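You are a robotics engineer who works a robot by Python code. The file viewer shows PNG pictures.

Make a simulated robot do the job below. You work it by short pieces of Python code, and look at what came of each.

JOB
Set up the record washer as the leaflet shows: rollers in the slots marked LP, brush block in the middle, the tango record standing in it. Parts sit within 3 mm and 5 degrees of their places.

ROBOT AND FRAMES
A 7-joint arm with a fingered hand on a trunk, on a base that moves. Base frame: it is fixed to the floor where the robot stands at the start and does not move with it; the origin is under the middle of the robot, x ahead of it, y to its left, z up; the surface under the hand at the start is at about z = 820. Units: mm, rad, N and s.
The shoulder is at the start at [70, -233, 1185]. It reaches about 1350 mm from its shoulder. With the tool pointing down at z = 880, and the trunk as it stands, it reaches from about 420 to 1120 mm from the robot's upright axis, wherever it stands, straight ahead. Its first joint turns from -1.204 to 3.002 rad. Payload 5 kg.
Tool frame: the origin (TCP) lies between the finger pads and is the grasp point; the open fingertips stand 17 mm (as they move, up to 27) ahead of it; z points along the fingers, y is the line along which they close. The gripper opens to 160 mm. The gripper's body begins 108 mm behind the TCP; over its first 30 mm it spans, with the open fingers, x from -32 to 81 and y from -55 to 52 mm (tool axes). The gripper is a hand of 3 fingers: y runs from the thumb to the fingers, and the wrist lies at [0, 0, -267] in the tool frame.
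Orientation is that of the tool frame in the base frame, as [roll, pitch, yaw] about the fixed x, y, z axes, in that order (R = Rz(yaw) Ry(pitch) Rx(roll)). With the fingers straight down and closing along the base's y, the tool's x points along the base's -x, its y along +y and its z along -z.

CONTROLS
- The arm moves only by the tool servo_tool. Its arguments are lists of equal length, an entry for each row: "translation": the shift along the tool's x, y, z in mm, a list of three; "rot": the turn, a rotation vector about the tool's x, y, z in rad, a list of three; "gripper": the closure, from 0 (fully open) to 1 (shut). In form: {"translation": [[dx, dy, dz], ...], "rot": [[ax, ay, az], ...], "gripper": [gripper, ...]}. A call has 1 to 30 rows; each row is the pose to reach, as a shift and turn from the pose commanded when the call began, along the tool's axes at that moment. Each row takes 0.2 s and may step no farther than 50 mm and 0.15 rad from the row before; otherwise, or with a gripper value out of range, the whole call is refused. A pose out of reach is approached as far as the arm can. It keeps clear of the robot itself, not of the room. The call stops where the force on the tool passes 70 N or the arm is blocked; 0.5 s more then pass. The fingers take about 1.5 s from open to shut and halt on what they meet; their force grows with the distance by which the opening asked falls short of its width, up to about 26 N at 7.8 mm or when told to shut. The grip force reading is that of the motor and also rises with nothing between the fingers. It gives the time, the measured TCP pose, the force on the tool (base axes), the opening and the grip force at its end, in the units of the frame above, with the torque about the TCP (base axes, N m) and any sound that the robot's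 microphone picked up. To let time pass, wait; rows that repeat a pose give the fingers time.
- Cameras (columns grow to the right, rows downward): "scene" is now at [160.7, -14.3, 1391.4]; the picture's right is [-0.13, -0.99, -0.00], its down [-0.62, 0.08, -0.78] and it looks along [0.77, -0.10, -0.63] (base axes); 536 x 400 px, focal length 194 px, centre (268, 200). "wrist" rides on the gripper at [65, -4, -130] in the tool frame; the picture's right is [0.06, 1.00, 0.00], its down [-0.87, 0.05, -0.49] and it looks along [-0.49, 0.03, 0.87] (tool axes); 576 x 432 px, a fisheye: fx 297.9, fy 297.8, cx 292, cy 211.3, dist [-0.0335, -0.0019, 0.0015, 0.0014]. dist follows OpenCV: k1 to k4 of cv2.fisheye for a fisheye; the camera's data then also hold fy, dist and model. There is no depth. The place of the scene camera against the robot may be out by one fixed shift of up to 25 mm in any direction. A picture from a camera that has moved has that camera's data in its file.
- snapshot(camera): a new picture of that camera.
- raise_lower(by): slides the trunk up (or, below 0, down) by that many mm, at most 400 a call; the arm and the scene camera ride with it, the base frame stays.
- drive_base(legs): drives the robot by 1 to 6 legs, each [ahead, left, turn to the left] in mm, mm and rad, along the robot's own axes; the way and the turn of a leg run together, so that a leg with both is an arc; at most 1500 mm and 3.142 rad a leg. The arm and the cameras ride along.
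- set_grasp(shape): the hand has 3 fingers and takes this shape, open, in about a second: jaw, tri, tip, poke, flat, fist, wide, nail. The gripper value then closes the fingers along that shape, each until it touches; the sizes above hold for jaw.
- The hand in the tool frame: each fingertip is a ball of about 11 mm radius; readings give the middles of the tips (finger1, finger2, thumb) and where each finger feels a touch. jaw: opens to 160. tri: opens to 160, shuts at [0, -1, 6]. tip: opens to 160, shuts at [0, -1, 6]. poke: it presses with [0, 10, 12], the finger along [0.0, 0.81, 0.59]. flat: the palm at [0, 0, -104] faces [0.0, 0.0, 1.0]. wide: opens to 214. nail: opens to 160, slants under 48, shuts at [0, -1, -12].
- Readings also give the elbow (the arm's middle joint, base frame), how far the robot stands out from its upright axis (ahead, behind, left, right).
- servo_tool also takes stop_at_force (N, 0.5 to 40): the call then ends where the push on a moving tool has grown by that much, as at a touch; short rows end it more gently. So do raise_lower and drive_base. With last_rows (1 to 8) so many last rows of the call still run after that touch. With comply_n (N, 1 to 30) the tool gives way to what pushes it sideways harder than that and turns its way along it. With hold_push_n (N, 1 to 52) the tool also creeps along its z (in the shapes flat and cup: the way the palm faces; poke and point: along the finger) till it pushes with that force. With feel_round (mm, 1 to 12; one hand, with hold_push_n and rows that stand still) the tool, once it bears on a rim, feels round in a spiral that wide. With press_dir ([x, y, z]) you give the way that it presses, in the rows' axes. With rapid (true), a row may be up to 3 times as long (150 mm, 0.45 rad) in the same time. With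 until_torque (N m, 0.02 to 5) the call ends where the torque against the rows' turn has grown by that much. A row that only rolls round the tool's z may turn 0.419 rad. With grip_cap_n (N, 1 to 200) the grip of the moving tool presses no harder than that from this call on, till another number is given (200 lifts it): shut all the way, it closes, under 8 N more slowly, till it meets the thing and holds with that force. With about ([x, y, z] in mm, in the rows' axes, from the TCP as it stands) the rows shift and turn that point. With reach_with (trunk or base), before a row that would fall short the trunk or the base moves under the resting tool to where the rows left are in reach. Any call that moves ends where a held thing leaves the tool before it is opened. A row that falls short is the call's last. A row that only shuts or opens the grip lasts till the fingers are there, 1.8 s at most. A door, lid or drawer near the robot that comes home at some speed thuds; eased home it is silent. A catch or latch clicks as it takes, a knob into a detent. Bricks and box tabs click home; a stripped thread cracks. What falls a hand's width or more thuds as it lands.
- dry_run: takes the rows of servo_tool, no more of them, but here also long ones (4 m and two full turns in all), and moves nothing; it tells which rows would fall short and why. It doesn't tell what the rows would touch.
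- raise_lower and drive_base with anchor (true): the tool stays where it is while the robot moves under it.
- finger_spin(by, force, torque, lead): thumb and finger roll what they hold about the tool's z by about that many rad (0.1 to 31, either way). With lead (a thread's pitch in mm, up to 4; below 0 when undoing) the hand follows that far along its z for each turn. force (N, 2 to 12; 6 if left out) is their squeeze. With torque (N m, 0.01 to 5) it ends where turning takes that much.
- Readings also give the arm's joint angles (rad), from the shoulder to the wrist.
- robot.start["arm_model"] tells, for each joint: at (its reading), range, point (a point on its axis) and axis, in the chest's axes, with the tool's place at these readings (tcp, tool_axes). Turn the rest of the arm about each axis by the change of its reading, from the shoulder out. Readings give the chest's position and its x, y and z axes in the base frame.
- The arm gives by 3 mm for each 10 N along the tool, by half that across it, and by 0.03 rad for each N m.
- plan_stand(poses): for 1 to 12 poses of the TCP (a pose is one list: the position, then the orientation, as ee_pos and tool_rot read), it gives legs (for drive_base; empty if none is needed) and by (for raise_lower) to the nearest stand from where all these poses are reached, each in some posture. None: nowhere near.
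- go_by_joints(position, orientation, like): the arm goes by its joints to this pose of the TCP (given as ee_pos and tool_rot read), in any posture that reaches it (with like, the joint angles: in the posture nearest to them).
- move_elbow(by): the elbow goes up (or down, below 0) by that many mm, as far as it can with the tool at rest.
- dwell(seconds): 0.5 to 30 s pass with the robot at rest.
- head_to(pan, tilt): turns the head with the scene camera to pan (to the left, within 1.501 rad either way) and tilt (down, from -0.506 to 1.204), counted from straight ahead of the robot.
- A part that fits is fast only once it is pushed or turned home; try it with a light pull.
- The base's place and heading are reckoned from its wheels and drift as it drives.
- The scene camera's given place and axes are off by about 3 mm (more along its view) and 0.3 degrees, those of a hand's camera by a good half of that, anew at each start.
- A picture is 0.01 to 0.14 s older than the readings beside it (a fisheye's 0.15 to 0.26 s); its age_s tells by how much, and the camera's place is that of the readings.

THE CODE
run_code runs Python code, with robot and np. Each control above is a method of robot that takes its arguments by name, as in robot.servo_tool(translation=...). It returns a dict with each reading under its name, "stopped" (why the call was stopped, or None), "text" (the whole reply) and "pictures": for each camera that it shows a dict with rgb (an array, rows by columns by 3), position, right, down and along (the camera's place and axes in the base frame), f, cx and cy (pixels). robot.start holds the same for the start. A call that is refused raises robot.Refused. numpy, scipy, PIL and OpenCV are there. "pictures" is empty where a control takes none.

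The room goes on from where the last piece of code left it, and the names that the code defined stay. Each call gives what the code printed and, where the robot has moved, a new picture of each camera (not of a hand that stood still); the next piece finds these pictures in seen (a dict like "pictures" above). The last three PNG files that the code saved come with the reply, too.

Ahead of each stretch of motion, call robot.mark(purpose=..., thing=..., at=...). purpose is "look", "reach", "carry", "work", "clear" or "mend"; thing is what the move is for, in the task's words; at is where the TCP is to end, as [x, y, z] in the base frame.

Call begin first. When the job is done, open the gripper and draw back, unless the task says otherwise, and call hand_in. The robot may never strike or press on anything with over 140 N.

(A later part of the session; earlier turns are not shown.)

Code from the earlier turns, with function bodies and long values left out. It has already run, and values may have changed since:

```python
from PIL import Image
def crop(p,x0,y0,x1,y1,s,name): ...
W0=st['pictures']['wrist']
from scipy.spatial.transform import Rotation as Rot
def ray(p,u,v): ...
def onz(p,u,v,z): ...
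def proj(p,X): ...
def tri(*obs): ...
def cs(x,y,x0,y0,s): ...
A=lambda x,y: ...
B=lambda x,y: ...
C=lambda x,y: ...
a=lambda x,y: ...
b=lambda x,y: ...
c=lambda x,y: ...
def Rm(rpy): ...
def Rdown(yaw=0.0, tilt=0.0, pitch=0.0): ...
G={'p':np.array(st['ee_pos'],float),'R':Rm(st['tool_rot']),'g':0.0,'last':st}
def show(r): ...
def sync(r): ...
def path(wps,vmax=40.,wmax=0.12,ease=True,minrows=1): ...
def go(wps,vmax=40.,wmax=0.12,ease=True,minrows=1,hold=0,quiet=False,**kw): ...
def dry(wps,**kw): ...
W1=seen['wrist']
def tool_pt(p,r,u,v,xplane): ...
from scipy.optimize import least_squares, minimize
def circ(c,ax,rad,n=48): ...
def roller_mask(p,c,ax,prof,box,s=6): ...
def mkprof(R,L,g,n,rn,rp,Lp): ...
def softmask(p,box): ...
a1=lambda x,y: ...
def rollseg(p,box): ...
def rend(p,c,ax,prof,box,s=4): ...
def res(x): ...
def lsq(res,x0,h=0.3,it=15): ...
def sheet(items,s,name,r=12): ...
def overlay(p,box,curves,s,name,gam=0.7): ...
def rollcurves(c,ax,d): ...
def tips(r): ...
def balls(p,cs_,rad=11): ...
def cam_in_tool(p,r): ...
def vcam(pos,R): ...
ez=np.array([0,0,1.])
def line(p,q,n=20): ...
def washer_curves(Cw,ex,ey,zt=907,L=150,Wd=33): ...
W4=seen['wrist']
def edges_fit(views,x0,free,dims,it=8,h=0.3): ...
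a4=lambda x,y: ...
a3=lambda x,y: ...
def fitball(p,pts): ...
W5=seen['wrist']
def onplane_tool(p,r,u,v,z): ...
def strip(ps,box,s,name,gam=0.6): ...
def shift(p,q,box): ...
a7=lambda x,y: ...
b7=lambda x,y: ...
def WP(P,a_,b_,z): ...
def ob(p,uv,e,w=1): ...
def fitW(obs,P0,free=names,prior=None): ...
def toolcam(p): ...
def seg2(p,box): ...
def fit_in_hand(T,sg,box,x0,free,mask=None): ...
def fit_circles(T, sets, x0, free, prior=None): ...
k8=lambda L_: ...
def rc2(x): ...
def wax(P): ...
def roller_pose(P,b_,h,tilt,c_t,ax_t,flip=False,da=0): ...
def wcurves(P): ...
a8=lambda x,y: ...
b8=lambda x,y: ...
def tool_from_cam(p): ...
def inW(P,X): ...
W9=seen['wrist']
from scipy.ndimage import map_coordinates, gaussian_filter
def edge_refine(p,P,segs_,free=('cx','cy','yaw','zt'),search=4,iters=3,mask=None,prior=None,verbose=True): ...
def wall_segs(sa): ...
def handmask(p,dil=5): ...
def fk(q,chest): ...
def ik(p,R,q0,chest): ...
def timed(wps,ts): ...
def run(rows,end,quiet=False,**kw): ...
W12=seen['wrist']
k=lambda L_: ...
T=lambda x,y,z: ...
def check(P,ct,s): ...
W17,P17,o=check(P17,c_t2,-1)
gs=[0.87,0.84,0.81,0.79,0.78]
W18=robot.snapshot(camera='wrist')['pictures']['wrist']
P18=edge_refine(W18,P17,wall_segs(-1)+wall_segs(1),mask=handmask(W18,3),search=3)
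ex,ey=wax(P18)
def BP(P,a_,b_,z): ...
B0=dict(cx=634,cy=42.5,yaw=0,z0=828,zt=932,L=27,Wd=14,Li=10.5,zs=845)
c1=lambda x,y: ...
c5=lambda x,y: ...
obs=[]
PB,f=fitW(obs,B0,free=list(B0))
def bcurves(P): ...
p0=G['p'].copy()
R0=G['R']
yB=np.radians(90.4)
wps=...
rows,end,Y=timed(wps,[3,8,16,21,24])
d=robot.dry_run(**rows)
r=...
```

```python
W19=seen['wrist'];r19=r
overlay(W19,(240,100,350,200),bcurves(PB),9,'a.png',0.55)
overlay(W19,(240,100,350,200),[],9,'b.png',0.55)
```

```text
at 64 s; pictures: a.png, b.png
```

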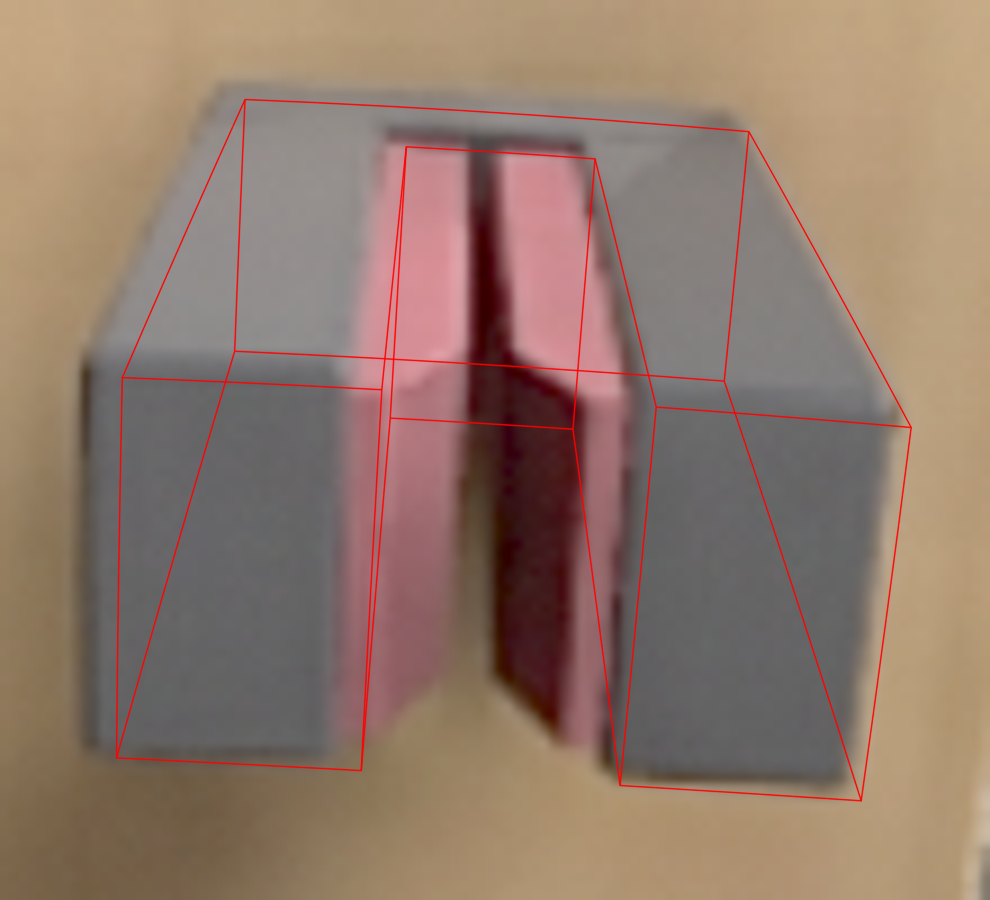

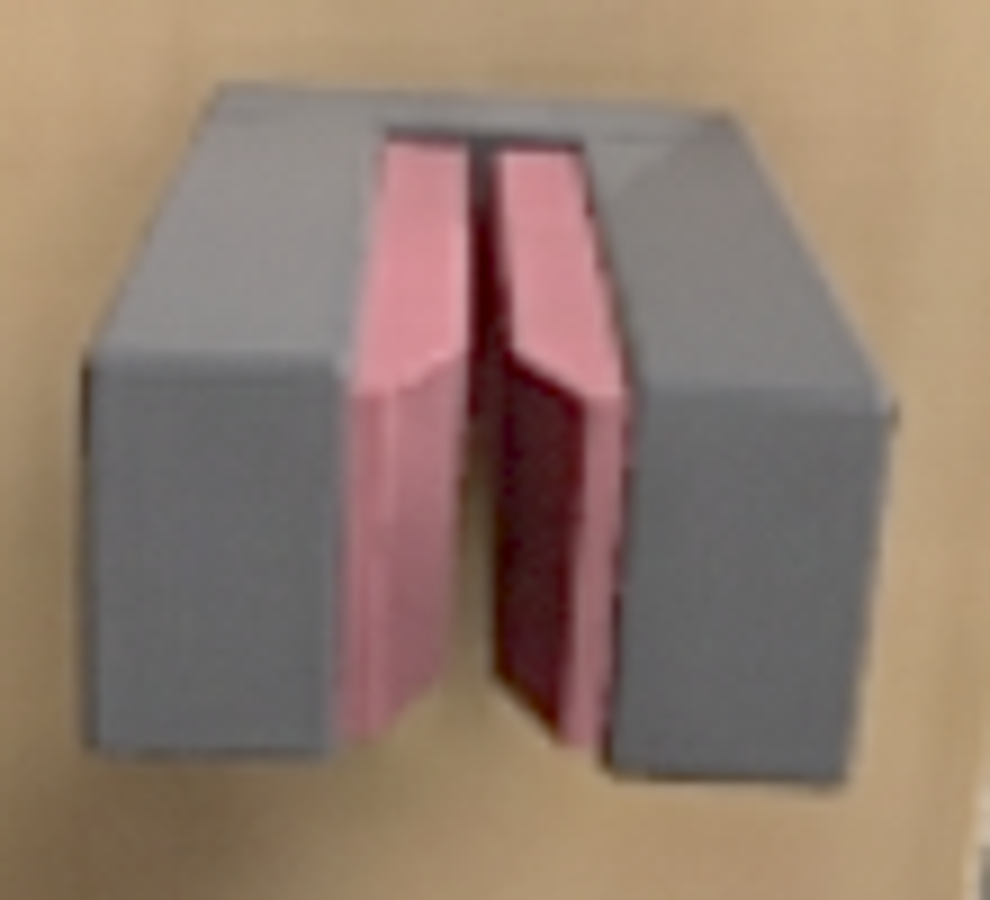

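```python
obsB=list(obs);obs=[]
k=lambda x,y:cs(x,y,240,100,9)
for uv,e in [((83,352),'L,-Wd,zt'),((85,756),'L,Wd,zt'),((331,762),'Li,Wd,zt'),((345,360),'Li,-Wd,zt'),((630,380),'-Li,-Wd,zt'),((604,776),'-Li,Wd,zt'),((897,398),'-L,-Wd,zt'),((848,787),'-L,Wd,zt'),((218,83),'L,-Wd,z0'),((736,113),'-L,-Wd,z0'),((384,128),'Li,-Wd,zs'),((587,138),'-Li,-Wd,zs')]: ob(W19,k(*uv),e)
PB2,f=fitW(obs,PB,free=['cx','cy','yaw','zt','z0','Wd','Li','zs'],prior={'zs':(848,3)});print({k_:round(float(v),1) for k_,v in PB2.items()},np.abs(f).mean())
PB3,f=fitW(obs,dict(PB,L=27),free=['cx','cy','yaw','zt','z0','Wd','Li','zs'],prior={'zs':(848,3)});print({k_:round(float(v),1) for k_,v in PB3.items()},np.abs(f).mean())
pt,Rt=tool_from_cam(W19);print(pt)
for P in (PB2,PB3): print('top middle in tool',Rt.T@(WP(P,0,0,P['zt'])-pt),'long axis in tool',(Rt.T@wax(P)[0]).round(3).tolist(),(Rt.T@ez).round(3).tolist())
```

```text
{'cx': 636.2, 'cy': 43.2, 'yaw': 0.9, 'z0': 831.2, 'zt': 937.2, 'L': 26.6, 'Wd': 14.4, 'Li': 9.5, 'zs': 850.1} 0.27725052331896316
{'cx': 636.1, 'cy': 44.0, 'yaw': 0.9, 'z0': 827.7, 'zt': 935.1, 'L': 27.0, 'Wd': 14.6, 'Li': 9.6, 'zs': 848.7} 0.2141240814071288
[637.83  46.02 975.89]
top middle in tool [ 2.75  1.45 38.67] long axis in tool [-0.007, -1.0, -0.005] [0.0, 0.005, -1.0]
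top middle in tool [ 2.    1.5  40.79] long axis in tool [-0.007, -1.0, -0.005] [0.0, 0.005, -1.0]
at 64 s; pictures: none, as the robot has not moved
```

```python
p0=G['p'].copy();R0=G['R'];R1=R0@Rot.from_rotvec([0,0,-0.007]).as_matrix()
r=go([(T(1.1,1.1,25),R1,0.53),(T(1.1,1.1,41.5),R1,0.58)],vmax=14,quiet=True)
r=robot.servo_tool(translation=[[0,0,0]],rot=[[0,0,0]],gripper=[1.0],grip_cap_n=10);G['g']=1.0;show(r)
```

```text
stopped None
  time_s 67.1
  ee_pos [635.2, 43.5, 933.5]
  tool_rot [3.137, -0.001, -1.563]
  force [-0.4, -0.5, -0.2]
  moment [-0.01, 0.04, -0.04]
  opening 50.4
  grasp_force 10.3
  fingertips [[15.5, 36.4, 6.2], [-15.3, 35.6, 5.8], [-0.3, -37.3, 5.3]]
  joint angles [2.093, 0.278, -1.965, 2.002, -1.147, 0.356, 0.124]
  elbow [552.4, -351.6, 1441.3]
  trunk travel left (down, up) [-573.0, 367.0]
  * mean force [0.07, 0.24, 0.24]
  * touch [[14.0, 27.8, 6.7], [-15.3, 29.0, 6.6], [-0.3, -26.1, 5.0]]
  * joints allow a turn about the tool's z of [2.967, -3.316]
at 67 s; pictures: scene, wrist
```

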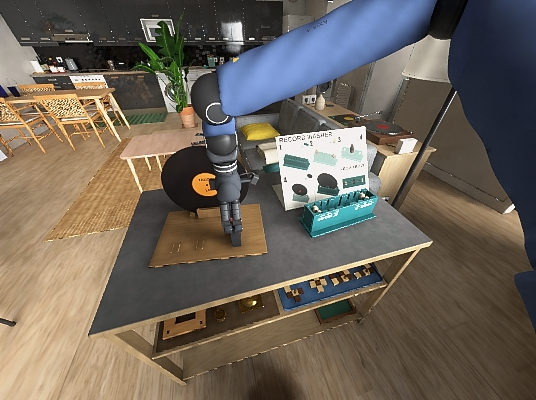

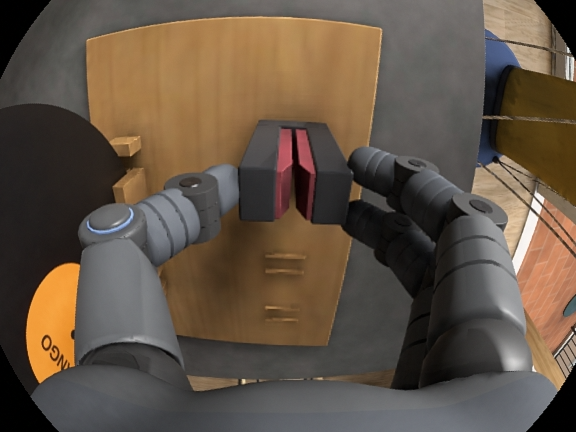

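```python
W20=seen['wrist']
robot.mark(purpose='carry',thing='brush block to the middle of the washer',at=[702,-356,935])
r=go([(G['p']+[0,0,22],G['R'],1)],vmax=7,hold=2)
W21=robot.snapshot(camera='wrist')['pictures']['wrist']
print(shift(W20,W21,(244,150,346,216)),shift(W20,W21,(272,122,316,140)))
overlay(W21,(230,110,360,235),[],8,'a.png',0.55)
```

```text
stopped None
  time_s 68.4
  ee_pos [636.0, 43.5, 956.2]
  tool_rot [3.137, -0.001, -1.563]
  force [0.1, -0.2, -1.4]
  moment [-0.01, 0.01, 0.01]
  opening 50.0
  grasp_force 10.1
  fingertips [[14.9, 36.3, 7.7], [-15.3, 35.6, 5.8], [-0.3, -37.3, 5.3]]
  joint angles [2.122, 0.279, -1.955, 1.998, -1.154, 0.393, 0.12]
  elbow [545.8, -355.6, 1456.8]
  trunk travel left (down, up) [-573.0, 367.0]
  * mean force [-0.1, 0.02, -0.83]
  * touch [[14.0, 27.5, 7.3], [-14.7, 27.6, 6.0], [0.1, -27.0, 4.9]]
  * joints allow a turn about the tool's z of [2.793, -3.316]
(0.98, array([-0.44, -0.53])) (0.964, array([-0.86,  0.6 ]))
at 68 s; pictures: scene, wrist, a.png
```

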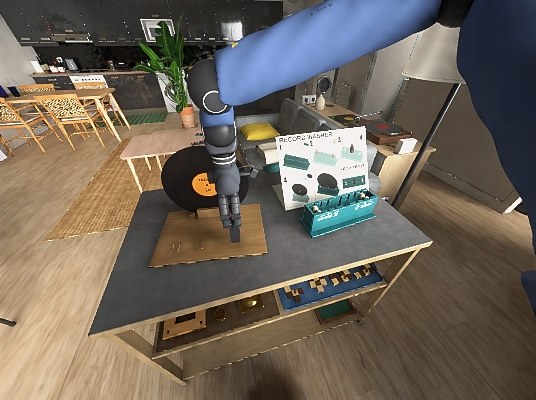

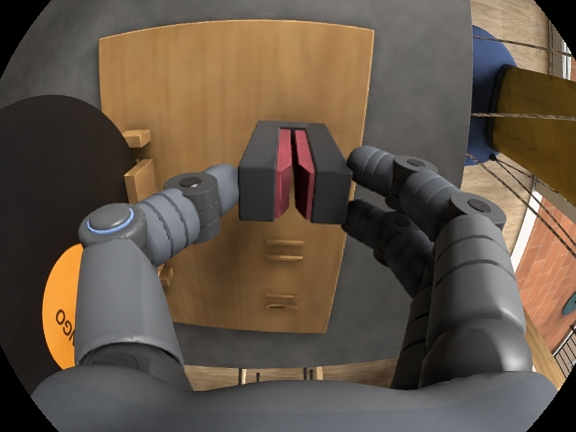

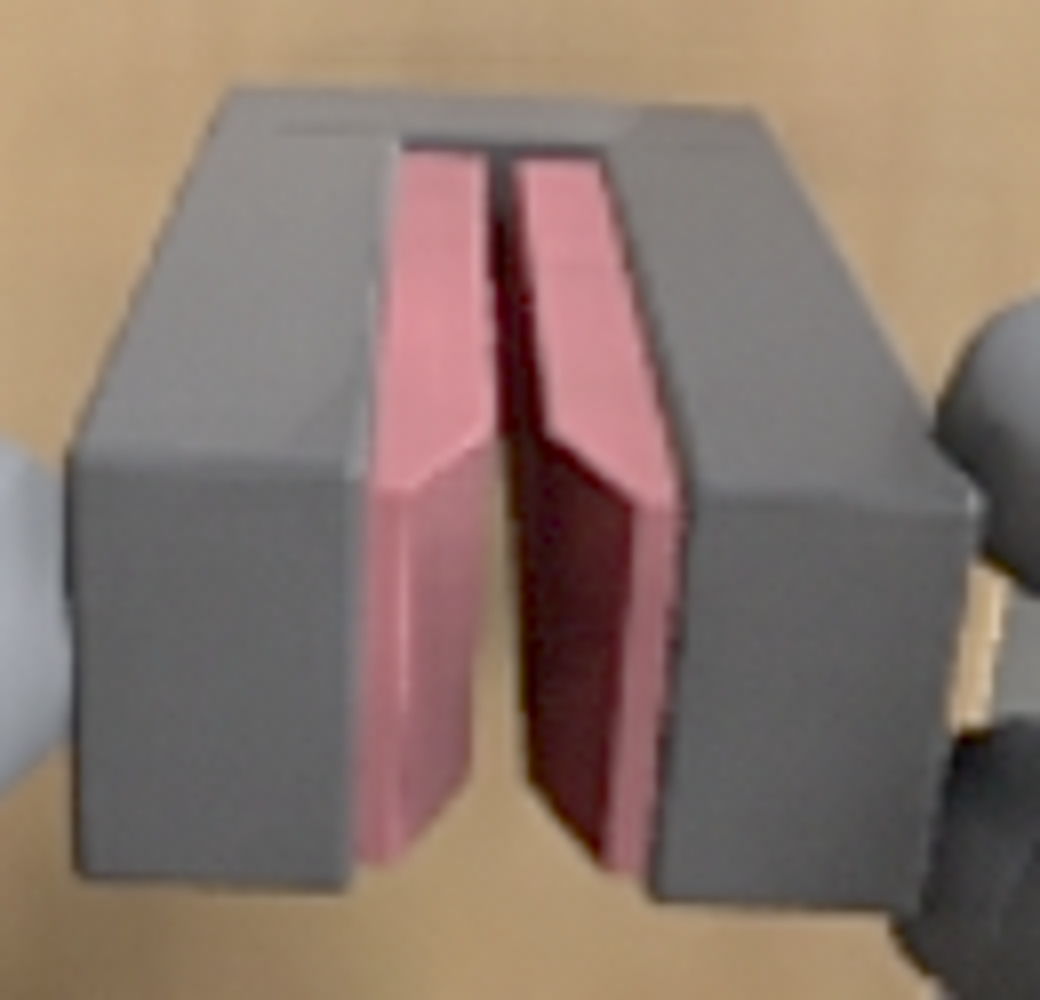

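```python
BD=dict(L=27,Wd=14.55,Li=9.6,H=107.4,hs=86.4)
def fit_block(Tc,pts,x0=None):
    # block frame in the tool: origin top middle; X along tool x (short), Y along tool y (long), Z down
    def rs(x):
        R=Rot.from_rotvec(x[3:]).as_matrix()
        return np.concatenate([proj(Tc,x[:3]+R@np.array(eval(e,{},BD),float))[0]-uv for uv,e in pts])
    s=least_squares(rs,[1,0.4,-1,0,0,0] if x0 is None else x0,loss='soft_l1');return s.x,s.fun
k=lambda x,y:np.array(cs(x,y,230,110,8))
pts=[(k(*uv),e) for uv,e in [((68,455),'Wd,-L,0'),((78,882),'-Wd,-L,0'),((350,893),'-Wd,-Li,0'),((366,465),'Wd,-Li,0'),((688,483),'Wd,Li,0'),((651,903),'-Wd,Li,0'),((982,500),'Wd,L,0'),((918,915),'-Wd,L,0'),((227,87),'Wd,-L,H'),((760,110),'Wd,L,H'),((399,138),'Wd,-Li,hs'),((606,147),'Wd,Li,hs')]]
xB,f=fit_block(toolcam(W21),pts);print(xB.round(3).tolist(),np.abs(f).mean())
RB=Rot.from_rotvec(xB[3:]).as_matrix();bot_t=xB[:3]+RB@[0,0,BD['H']];print('bottom in tool',bot_t)
PWm=dict(P18,cx=702.6,cy=-355.9,yaw=14.0,zt=913.3)
def block_pose(P,a_,b_,h):
    R=Rdown(np.radians(P['yaw']+90))@RB.T
    return WP(P,a_,b_,P['zt']+h)-R@bot_t,R
pH,RH=block_pose(PWm,0,0,12);pM,RM=block_pose(PWm,-3,28,36);print(pH)
wps=[([640,20,1030],Rdown(np.radians(91.5)),1),([660,-150,1068],Rdown(np.radians(97)),1),(pM,RM,1),(pH,RH,1)]
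rows,end,Y=timed(wps,[4,11,18,22])
d=robot.dry_run(**rows);print(d['text'])
if 'every row is in reach' in d['text']: r=run(rows,end)
```

```text
[0.229, 2.098, -0.943, 0.02, -0.005, -0.006] 0.18717330197014506
bottom in tool [ -0.32   0.   106.43]
[ 704.57 -355.19 1031.71]
max step 31.2 0.022 0.022
every row is in reach
fingertips at the last pose, as now bent (base frame): [[673.0, -378.0, 1025.0], [666.0, -349.0, 1026.0], [740.0, -346.0, 1026.0]]
  stopped None
  time_s 73.8
  ee_pos [703.1, -354.8, 1032.5]
  tool_rot [3.121, -0.003, -1.339]
  force [-0.6, 0.6, -0.7]
  moment [0.01, -0.02, -0.01]
  opening 49.9
  grasp_force 10.0
  fingertips [[14.9, 36.3, 7.7], [-15.3, 35.6, 5.8], [-0.3, -37.3, 5.3]]
  joint angles [2.421, 0.777, -2.34, 1.918, -1.293, 0.501, -0.826]
  elbow [367.2, -606.8, 1477.9]
  trunk travel left (down, up) [-573.0, 367.0]
  * touch [[13.8, 27.9, 7.0], [-15.0, 28.1, 5.9], [0.1, -26.9, 4.9]]
  * joints allow a turn about the tool's z of [3.84, -2.094]
at 74 s; pictures: scene, wrist
```

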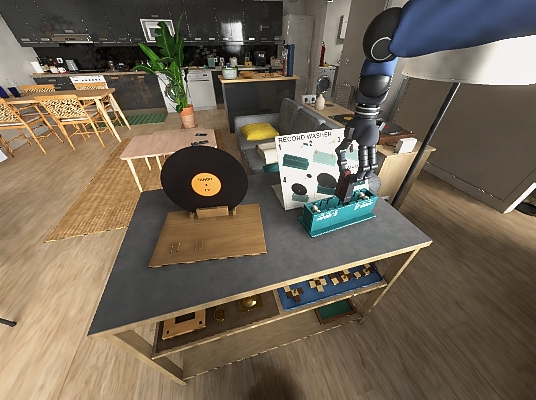

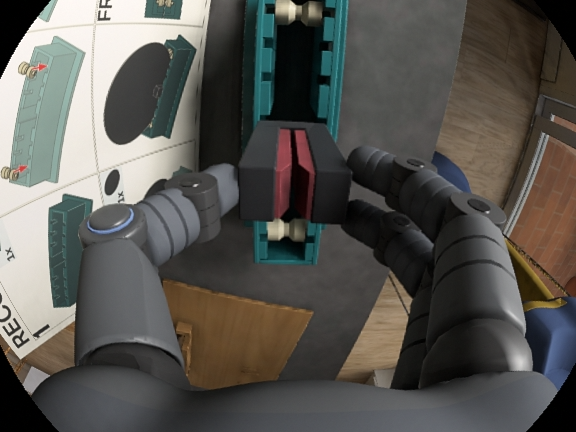

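```python
W22=seen['wrist'];r22=r
P22=edge_refine(W22,PWm,wall_segs(-1)+wall_segs(1),mask=handmask(W22,2),search=3)
overlay(W22,(235,0,365,140),wcurves(P22),7,'a.png',0.5)
overlay(W22,(235,200,345,280),wcurves(P22),9,'b.png',0.5)
def blockcurves(x):
    R=Rot.from_rotvec(x[3:]).as_matrix();Q=lambda *a_:x[:3]+R@np.array(a_,float);L,Wd,Li,H,hs=[BD[k] for k in['L','Wd','Li','H','hs']];cv=[]
    prof=[(-L,H),(L,H),(L,0),(Li,0),(Li,hs),(-Li,hs),(-Li,0),(-L,0),(-L,H)]
    for (a0,za),(a1,zb) in zip(prof[:-1],prof[1:]): cv.append(line(Q(Wd,a0,za),Q(Wd,a1,zb),8))
    for a0 in(-L,-Li,Li,L): cv.append(line(Q(Wd,a0,0),Q(-Wd,a0,0),5))
    cv+=[line(Q(-Wd,-L,0),Q(-Wd,-Li,0)),line(Q(-Wd,L,0),Q(-Wd,Li,0))]
    return cv
overlay(toolcam(W22),(230,110,360,235),blockcurves(xB),8,'c.png',0.55)
pt,Rt=tool_from_cam(W22);print('bottom in washer',inW(P22,pt+Rt@bot_t),'top',inW(P22,pt+Rt@xB[:3]),'long axis',[round(float((Rt@RB[:,1])@e_),3) for e_ in (*wax(P22),ez)])
```

```text
175 edge pts, mean err 0.27 {'cx': 700.91, 'cy': -355.74, 'yaw': 13.8, 'zt': 913.01}
bottom in washer [ 1.6   1.18 14.23] top [  1.69   0.84 121.63] long axis [-1.0, 0.003, 0.001]
at 74 s; pictures: a.png, b.png, c.png
```

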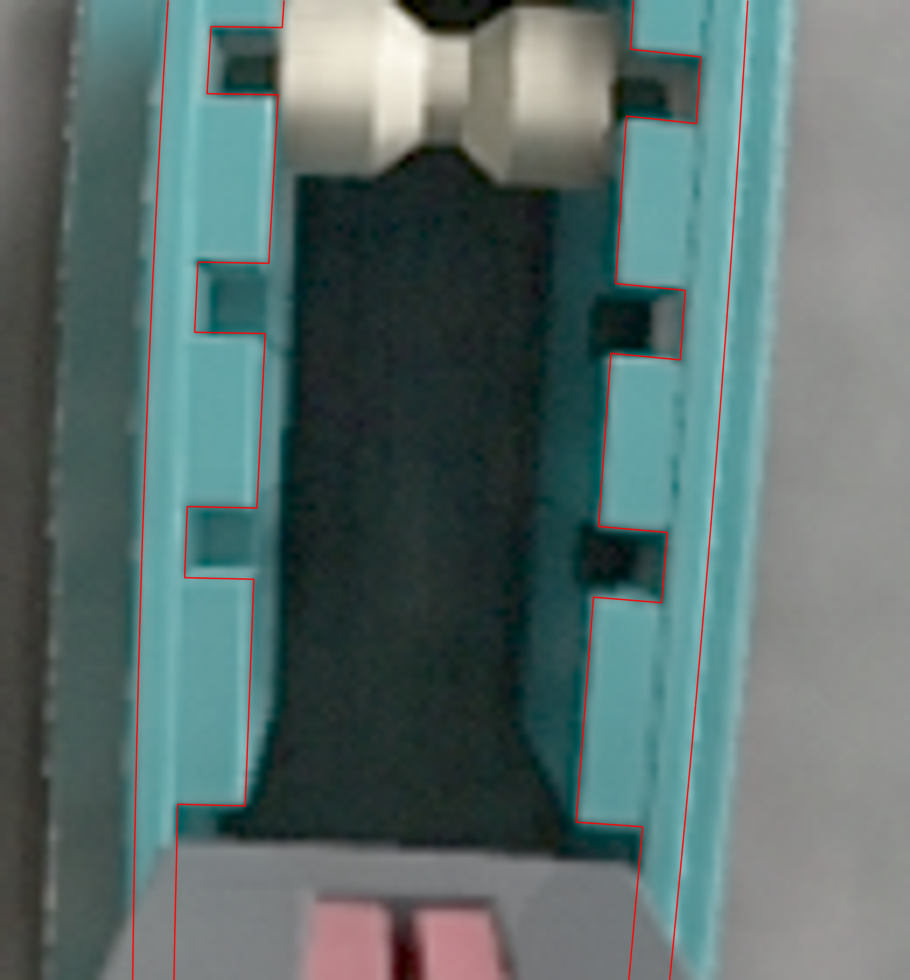

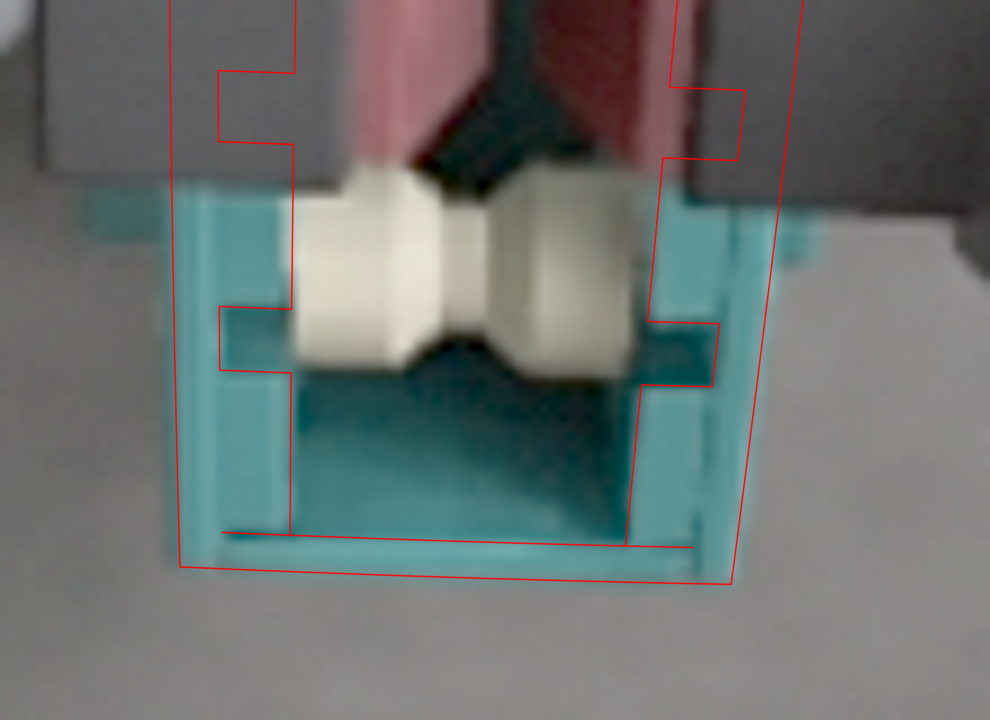

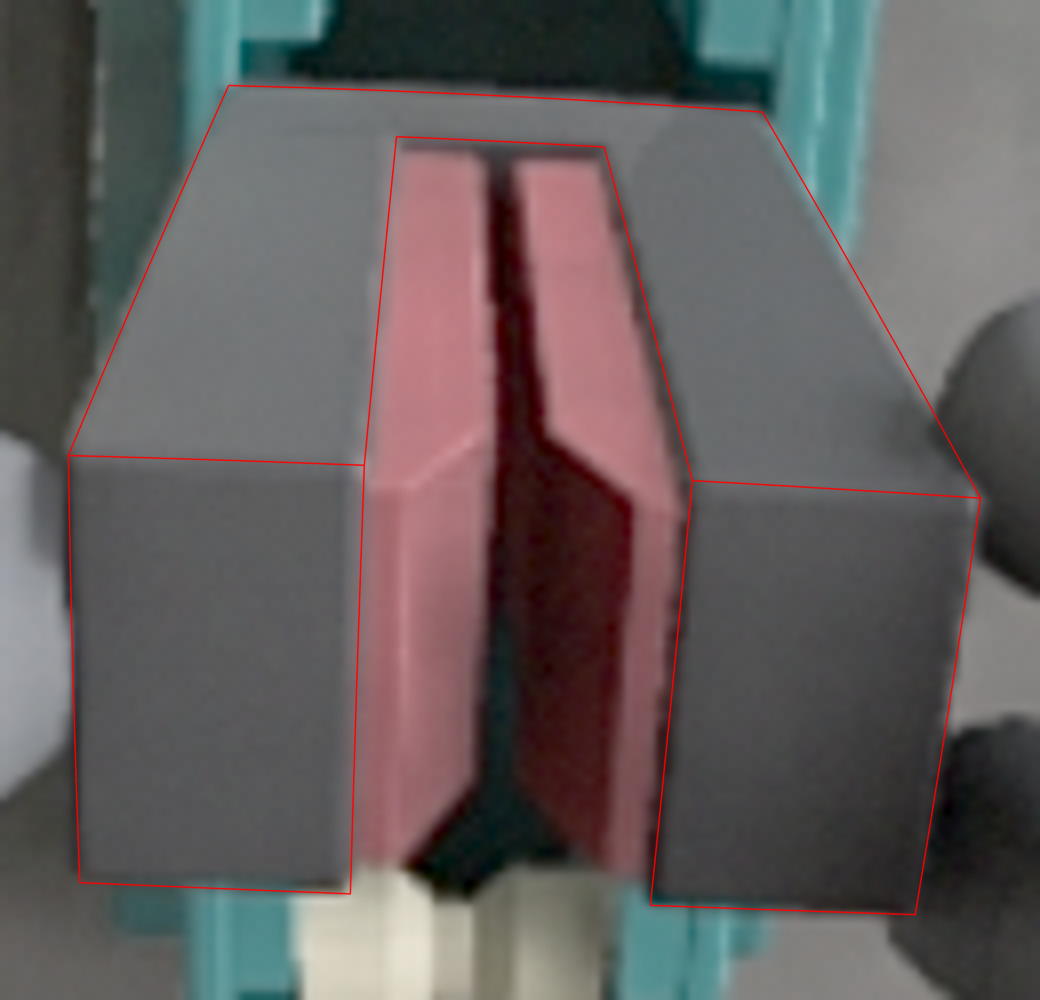

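```python
ex,ey=wax(P22)
r=go([(G['p']-1.5*ex-1.1*ey-11*ez,G['R'],1)],vmax=5,stop_at_force=4)
def checkB(P):
    Wn=robot.snapshot(camera='wrist')['pictures']['wrist']
    Pn=edge_refine(Wn,P,wall_segs(-1)+wall_segs(1),mask=handmask(Wn,2),search=3)
    pt,Rt=tool_from_cam(Wn);o=inW(Pn,pt+Rt@bot_t);print('bottom in washer',o,'top',inW(Pn,pt+Rt@xB[:3]))
    overlay(Wn,(225,70,365,240),wcurves(Pn)+[pt+c_@Rt.T for c_ in blockcurves(xB)],6,'a.png',0.55)
    return Wn,Pn,o
W23,P23,o=checkB(P22)
```

```text
stopped None
  time_s 74.8
  ee_pos [702.3, -356.1, 1021.5]
  tool_rot [3.119, -0.003, -1.341]
  force [0.2, 0.4, -0.6]
  moment [0.0, 0.01, 0.02]
  opening 50.5
  grasp_force 9.7
  fingertips [[15.7, 36.3, 5.8], [-15.3, 35.6, 5.8], [-0.3, -37.3, 5.3]]
  joint angles [2.405, 0.784, -2.342, 1.927, -1.285, 0.483, -0.819]
  elbow [367.3, -608.8, 1474.3]
  trunk travel left (down, up) [-573.0, 367.0]
  * touch [[14.0, 26.6, 6.2], [-14.7, 28.1, 5.8], [-0.1, -28.2, 4.8]]
  * joints allow a turn about the tool's z of [3.84, -2.094]
181 edge pts, mean err 0.23 {'cx': 701.41, 'cy': -356.42, 'yaw': 13.74, 'zt': 909.32}
bottom in washer [0.32 1.83 4.19] top [  0.6    1.39 111.59]
at 75 s; pictures: scene, wrist, a.png
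```

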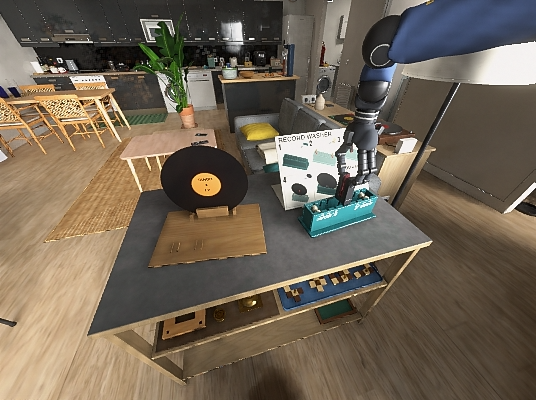

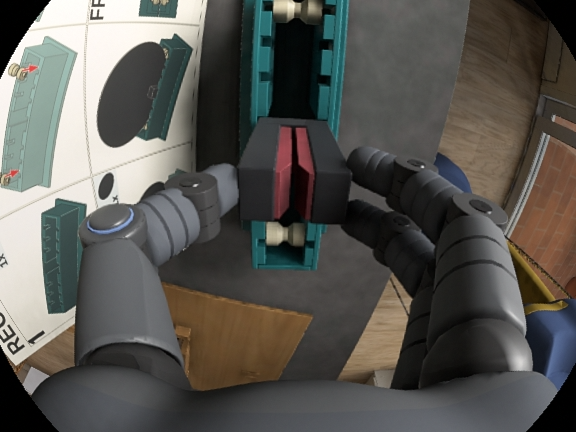

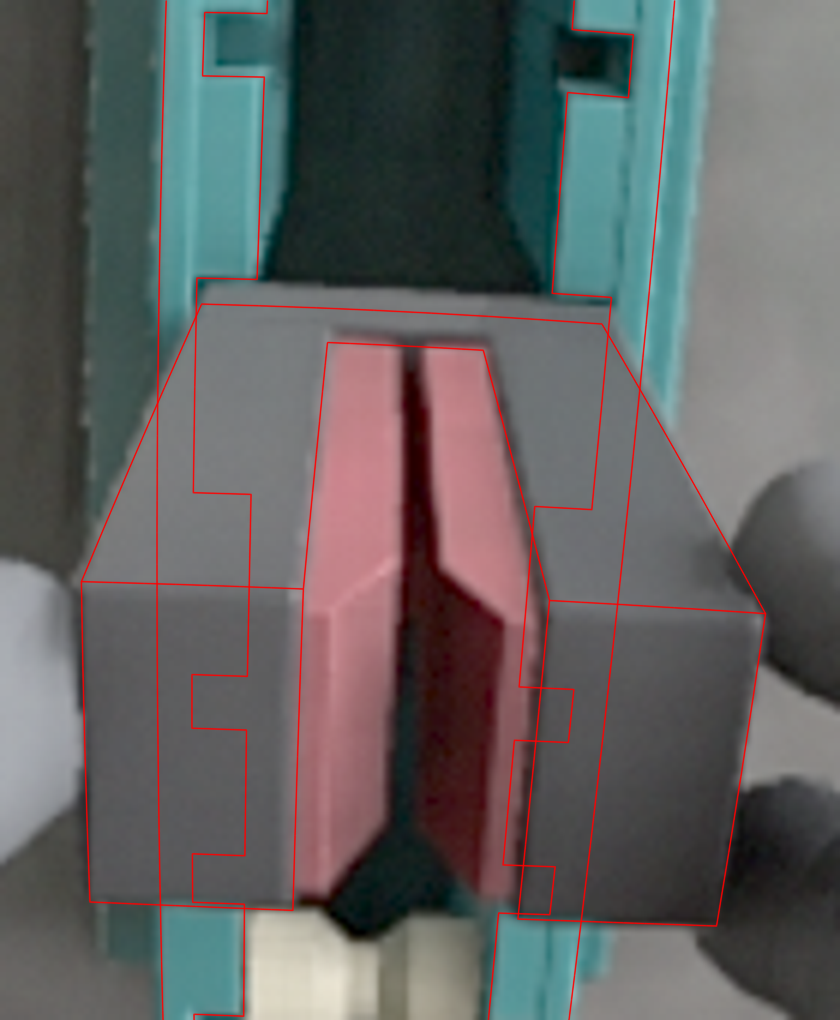

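```python
def refine_block(p,x0,segs_=None,search=4,verbose=True):
    Tc=toolcam(p);im=np.asarray(p['rgb']).astype(float);im=np.stack([gaussian_filter(np.sqrt(im[...,c]+2),0.6) for c in range(3)],-1)
    if segs_ is None: segs_=[('Wd,-L,H','Wd,L,H'),('Wd,-L,H','Wd,-L,0'),('Wd,L,H','Wd,L,20'),('Wd,-L,0','-Wd,-L,0'),('-Wd,-L,0','-Wd,-Li,0'),('-Wd,L,0','-Wd,Li,0'),('Wd-5,L,0','-Wd+10,L,0')]
    x=np.array(x0,float)
    pt_=lambda x,v:x[:3]+v@Rot.from_rotvec(x[3:]).as_matrix().T
    for it in range(3):
        V=[];Qs=[];N=[]
        for e0,e1 in segs_:
            A_,B_=np.array(eval(e0,{},BD),float),np.array(eval(e1,{},BD),float)
            for t in np.linspace(0.1,0.9,14):
                v=A_+(B_-A_)*t;q=proj(Tc,pt_(x,np.array([v,v+(B_-A_)*0.01])));tv=q[1]-q[0];tv/=np.linalg.norm(tv);nv=np.array([tv[1],-tv[0]])
                s_=np.arange(-search,search+.01,0.25)
                pr=np.stack([map_coordinates(im[...,c],[q[0,1]+nv[1]*s_,q[0,0]+nv[0]*s_],order=3,prefilter=False) for c in range(3)],-1)
                d=np.linalg.norm(np.gradient(pr,axis=0)*4,axis=1);i=np.argmax(d)
                if 0<i<len(s_)-1 and d[i]>0.4: V.append(v);Qs.append(q[0]+nv*s_[i]);N.append(nv)
        V,Qs,N=map(np.array,(V,Qs,N))
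        s=least_squares(lambda y:np.r_[((proj(Tc,pt_(y,V))-Qs)*N).sum(1),(y[2]-x0[2])/0.7],x,loss='soft_l1',f_scale=0.4);x=s.x;search=max(2,search*0.7)
    if verbose: print(len(V),np.abs(s.fun).mean().round(2),x.round(3).tolist())
    return x
x21=refine_block(W21,xB);x22=refine_block(W22,xB);x23=refine_block(W23,xB+[0,0,0,0,0.028,0])
for p,x_,P in((W22,x22,P22),(W23,x23,P23)):
    pt,Rt=tool_from_cam(p);Rb=Rot.from_rotvec(x_[3:]).as_matrix()
    print(p['position'],'bottom',inW(P,pt+Rt@(x_[:3]+Rb@[0,0,BD['H']])),'top',inW(P,pt+Rt@x_[:3]),'long',[round(float((Rt@Rb[:,1])@e_),3) for e_ in (*wax(P),ez)])
overlay(toolcam(W23),(230,110,360,235),blockcurves(x23),8,'c.png',0.55)
```

```text
98 0.23 [0.551, 1.95, -1.702, 0.024, -0.005, -0.002]
95 0.4 [0.324, 1.994, -1.136, 0.03, -0.001, 0.005]
97 0.4 [-0.048, 1.799, -1.155, 0.019, 0.027, 0.0]
[ 724.4 -415.5 1164.4] bottom [ 2.86  0.61 14.42] top [  1.79   0.75 121.82] long [-1.0, 0.013, -0.01]
[ 723.9 -416.  1150.6] bottom [ 0.56 -1.32  4.44] top [  0.9    1.67 111.79] long [-1.0, 0.009, 0.003]
at 75 s; pictures: c.png
```

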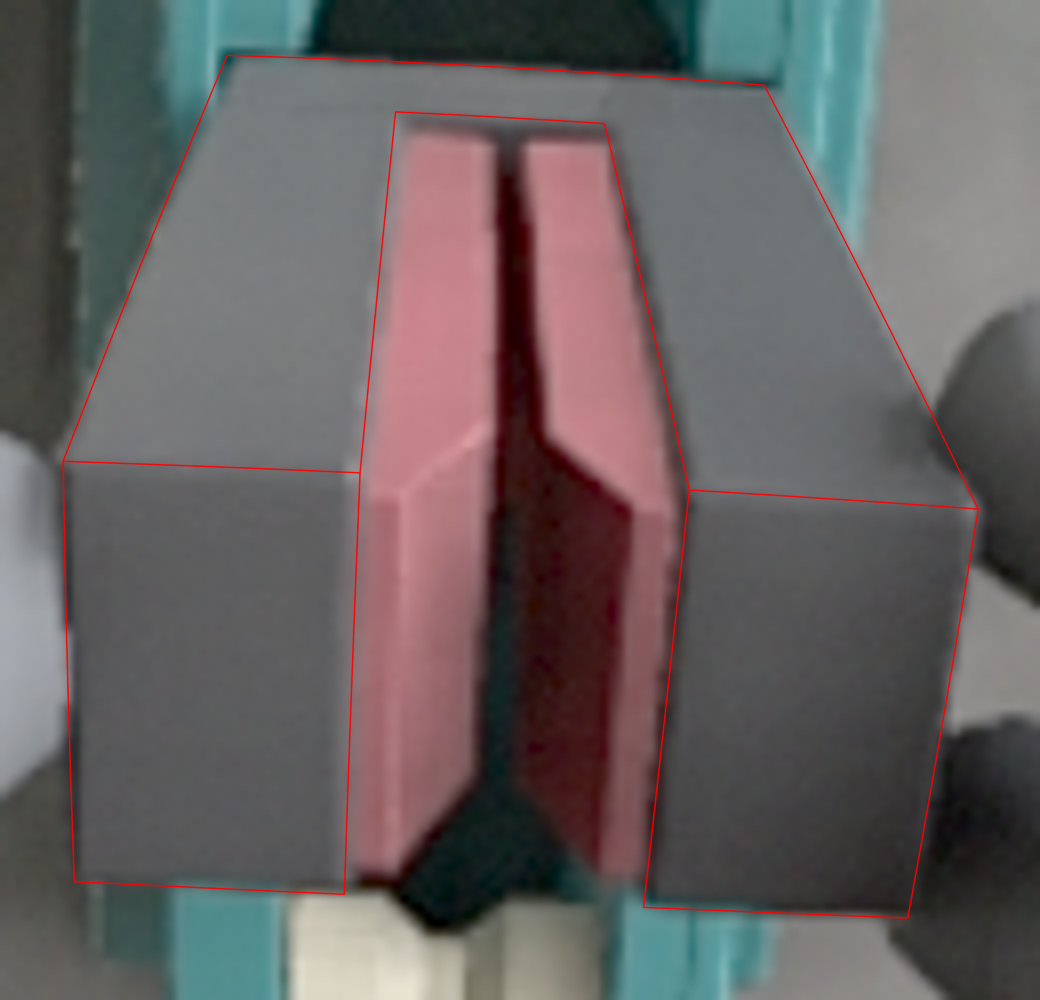

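```python
ex,ey=wax(P23)
Rb=Rot.from_rotvec(x23[3:]).as_matrix();bot_t=x23[:3]+Rb@[0,0,BD['H']];xB=x23.copy()
bot=G['p']+G['R']@bot_t
R1=Rot.from_rotvec(0.026*ex).as_matrix()@G['R']
b1=bot-0.5*ex+1.25*ey
r=go([(b1-1*ez-R1@bot_t,R1,1),(b1-14*ez-R1@bot_t,R1,1)],vmax=2.5,wmax=0.013,ease=False,stop_at_force=3.5)
W24,P24,o=checkB(P23)
```

```text
stopped None
  time_s 76.8
  ee_pos [703.2, -358.4, 1008.2]
  tool_rot [3.125, 0.025, -1.339]
  force [1.0, 0.0, -0.6]
  moment [0.01, -0.08, 0.02]
  opening 50.5
  grasp_force 10.3
  fingertips [[15.7, 36.3, 5.8], [-15.3, 35.6, 5.8], [-0.3, -37.3, 5.3]]
  joint angles [2.386, 0.806, -2.339, 1.929, -1.265, 0.475, -0.824]
  elbow [370.5, -619.4, 1460.1]
  trunk travel left (down, up) [-573.0, 367.0]
  * touch [[14.3, 27.2, 6.5], [-14.7, 27.1, 6.1], [-0.3, -27.5, 5.0]]
  * joints allow a turn about the tool's z of [3.84, -2.094]
189 edge pts, mean err 0.24 {'cx': 702.22, 'cy': -356.03, 'yaw': 13.75, 'zt': 909.0}
bottom in washer [ 0.09 -0.07 -8.51] top [-0.16  0.   98.89]
at 77 s; pictures: scene, wrist, a.png
```

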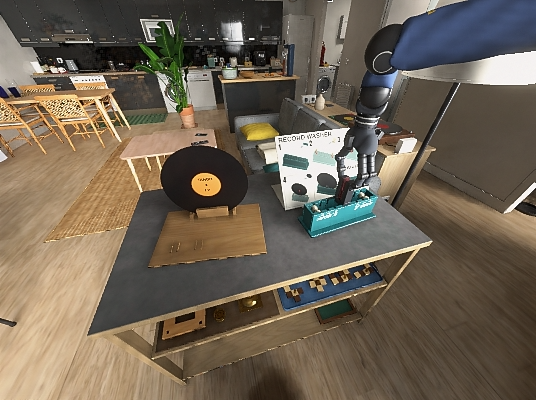

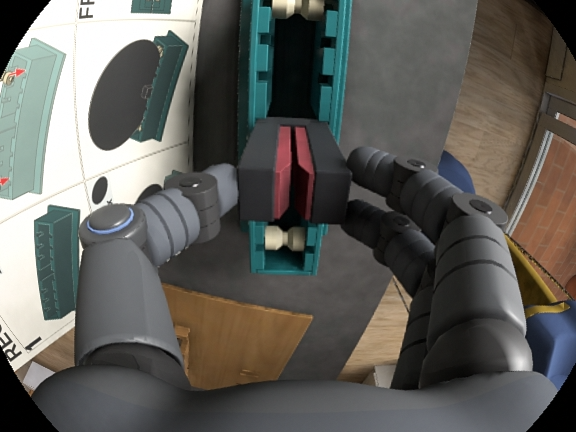

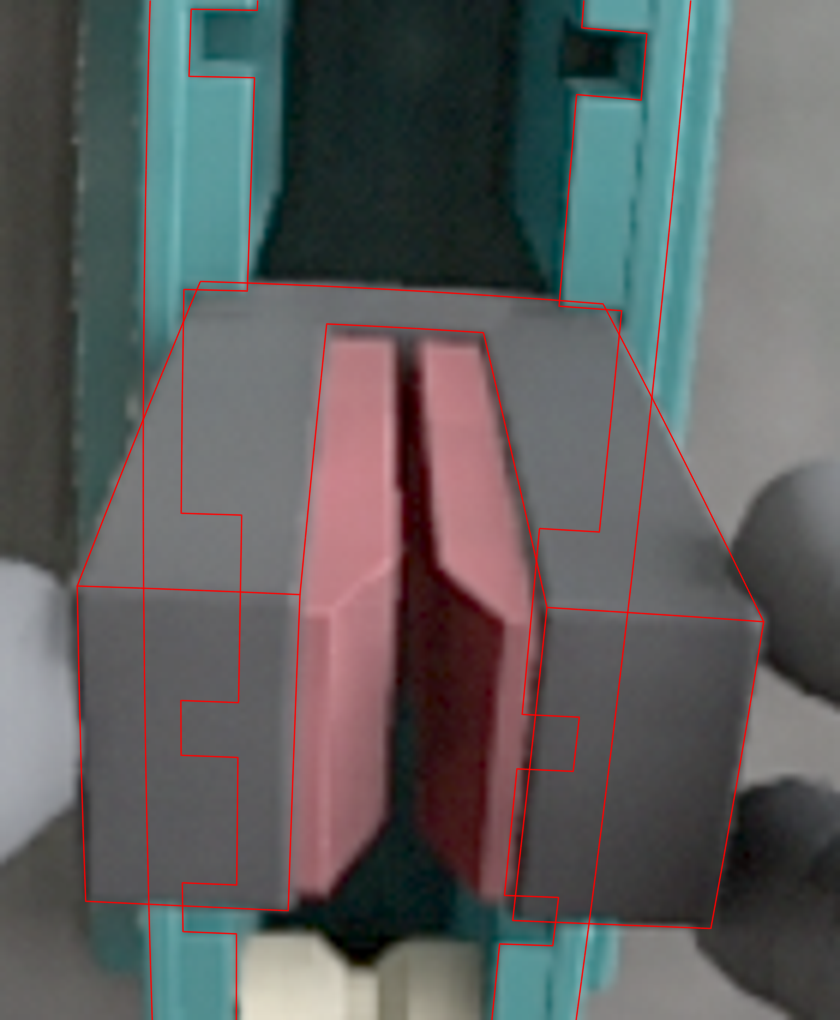

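```python
r=go([(G['p']-84*ez,G['R'],1)],vmax=5,ease=False,stop_at_force=4.5)
W25,P25,o=checkB(P24)
```

```text
(synced)
  stopped stopped in row 16: the force on the tool changed by as much as was asked; the commanded pose now lies on the row's line, as far along as the tool got
  time_s 80.5
  ee_pos [703.6, -356.4, 937.2]
  tool_rot [3.125, 0.025, -1.339]
  force [0.2, -1.2, 1.4]
  moment [-0.02, -0.06, 0.06]
  opening 50.5
  grasp_force 9.8
  fingertips [[15.7, 36.3, 5.8], [-15.3, 35.6, 5.8], [-0.3, -37.3, 5.3]]
  joint angles [2.258, 0.84, -2.3, 1.946, -1.237, 0.365, -0.803]
  elbow [391.1, -631.3, 1415.6]
  trunk travel left (down, up) [-573.0, 367.0]
  * touch [[14.4, 27.0, 6.1], [-14.6, 28.1, 6.4], [0.3, -27.4, 4.5]]
  * joints allow a turn about the tool's z of [3.84, -2.094]
  * stopped in row 16 the force on the tool changed by as much as was asked; the commanded pose now lies on the row's line, as far along as the tool got
236 edge pts, mean err 0.35 {'cx': 702.51, 'cy': -356.09, 'yaw': 13.59, 'zt': 912.75}
bottom in washer [  0.69  -0.28 -81.  ] top [ 0.65  0.19 26.4 ]
at 80 s; pictures: scene, wrist, a.png
```

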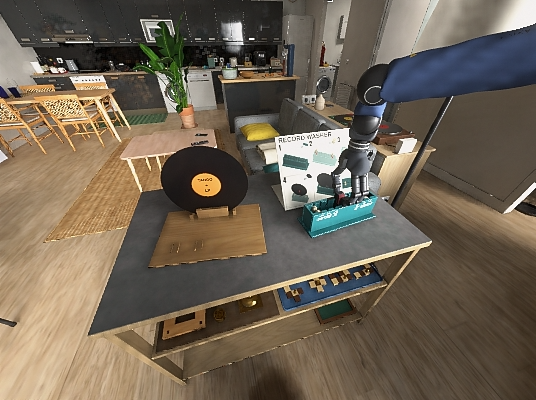

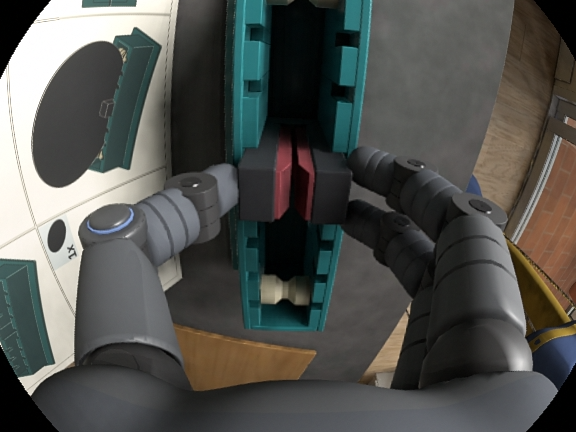

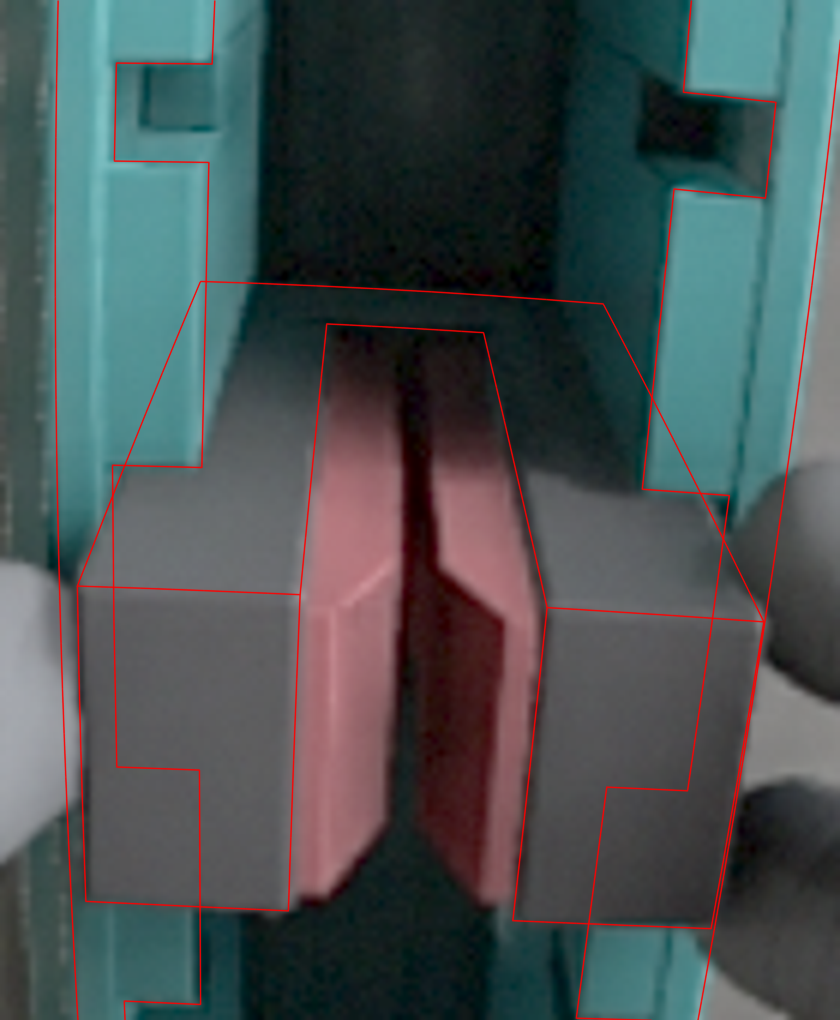

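```python
def fit_disc(views,x0,search=6,free=None,verbose=True,iters=4):
    # x: cx,cy,cz, yaw(normal), lean, R ; views: (pic, angle ranges deg [(a0,a1)], radius or None)
    x=np.array(x0,float);free=list(range(6)) if free is None else free
    def pts(x,ang,rad=None):
        n=np.array([np.cos(x[3])*np.cos(x[4]),np.sin(x[3])*np.cos(x[4]),-np.sin(x[4])]);u=np.array([-np.sin(x[3]),np.cos(x[3]),0]);v=np.cross(n,u)
        rad=x[5] if rad is None else rad
        return x[:3]+rad*(np.outer(np.cos(ang),u)+np.outer(np.sin(ang),v))
    for it in range(iters):
        M=[]
        for p,rngs,rad in views:
            im=np.asarray(p['rgb']).astype(float);g=gaussian_filter(np.sqrt(im.mean(2)+2),0.6)
            ang=np.radians(np.concatenate([np.arange(a0,a1,2.) for a0,a1 in rngs]))
            q=proj(p,pts(x,ang,rad));tv=proj(p,pts(x,ang+0.01,rad))-q;tv/=np.linalg.norm(tv,axis=1)[:,None];nv=np.c_[tv[:,1],-tv[:,0]]
            A_=[];Q=[];N=[]
            for a_,q_,n_ in zip(ang,q,nv):
                if not(4<q_[0]<im.shape[1]-4 and 4<q_[1]<im.shape[0]-4): continue
                s_=np.arange(-search,search+.01,0.25);pr=map_coordinates(g,[q_[1]+n_[1]*s_,q_[0]+n_[0]*s_],order=3,prefilter=False);d=np.abs(np.gradient(pr))*4;i=np.argmax(d)
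                if 0<i<len(s_)-1 and d[i]>0.3: A_.append(a_);Q.append(q_+n_*s_[i]);N.append(n_)
            if A_: M.append((p,np.array(A_),np.array(Q),np.array(N),rad))
        def rs(y):
            z=x.copy();z[free]=y
            return np.concatenate([((proj(p,pts(z,A_,rad))-Q)*N).sum(1) for p,A_,Q,N,rad in M])
        s=least_squares(rs,x[free],loss='soft_l1',f_scale=0.5,x_scale=np.array([1,1,1,.01,.01,1])[free]);x[free]=s.x;search=max(2.5,search*0.7)
    if verbose: print(len(s.fun),np.abs(s.fun).mean().round(2),x.round(3).tolist())
    return x,pts
xR=[779,136,980,0,0,151]
_,dpts=fit_disc([(W0,[(-40,90)],None)],xR,iters=1,verbose=False)
def disc(x,rad=None): return dpts(np.array(x,float),np.linspace(0,2*np.pi,120),rad)
ims=[]
for p in (W0,W4,W19,W21):
    overlay(p,(0,0,576,432),[disc(xR),disc(xR,50)],1,'t.png',0.5);ims.append(np.array(Image.open('t.png')))
Image.fromarray(np.vstack([np.hstack(ims[:2]),np.hstack(ims[2:])])).save('t.png')
overlay(W19,(90,110,200,300),[],5,'a.png',0.5)
```

```text
at 80 s; pictures: t.png, a.png
```

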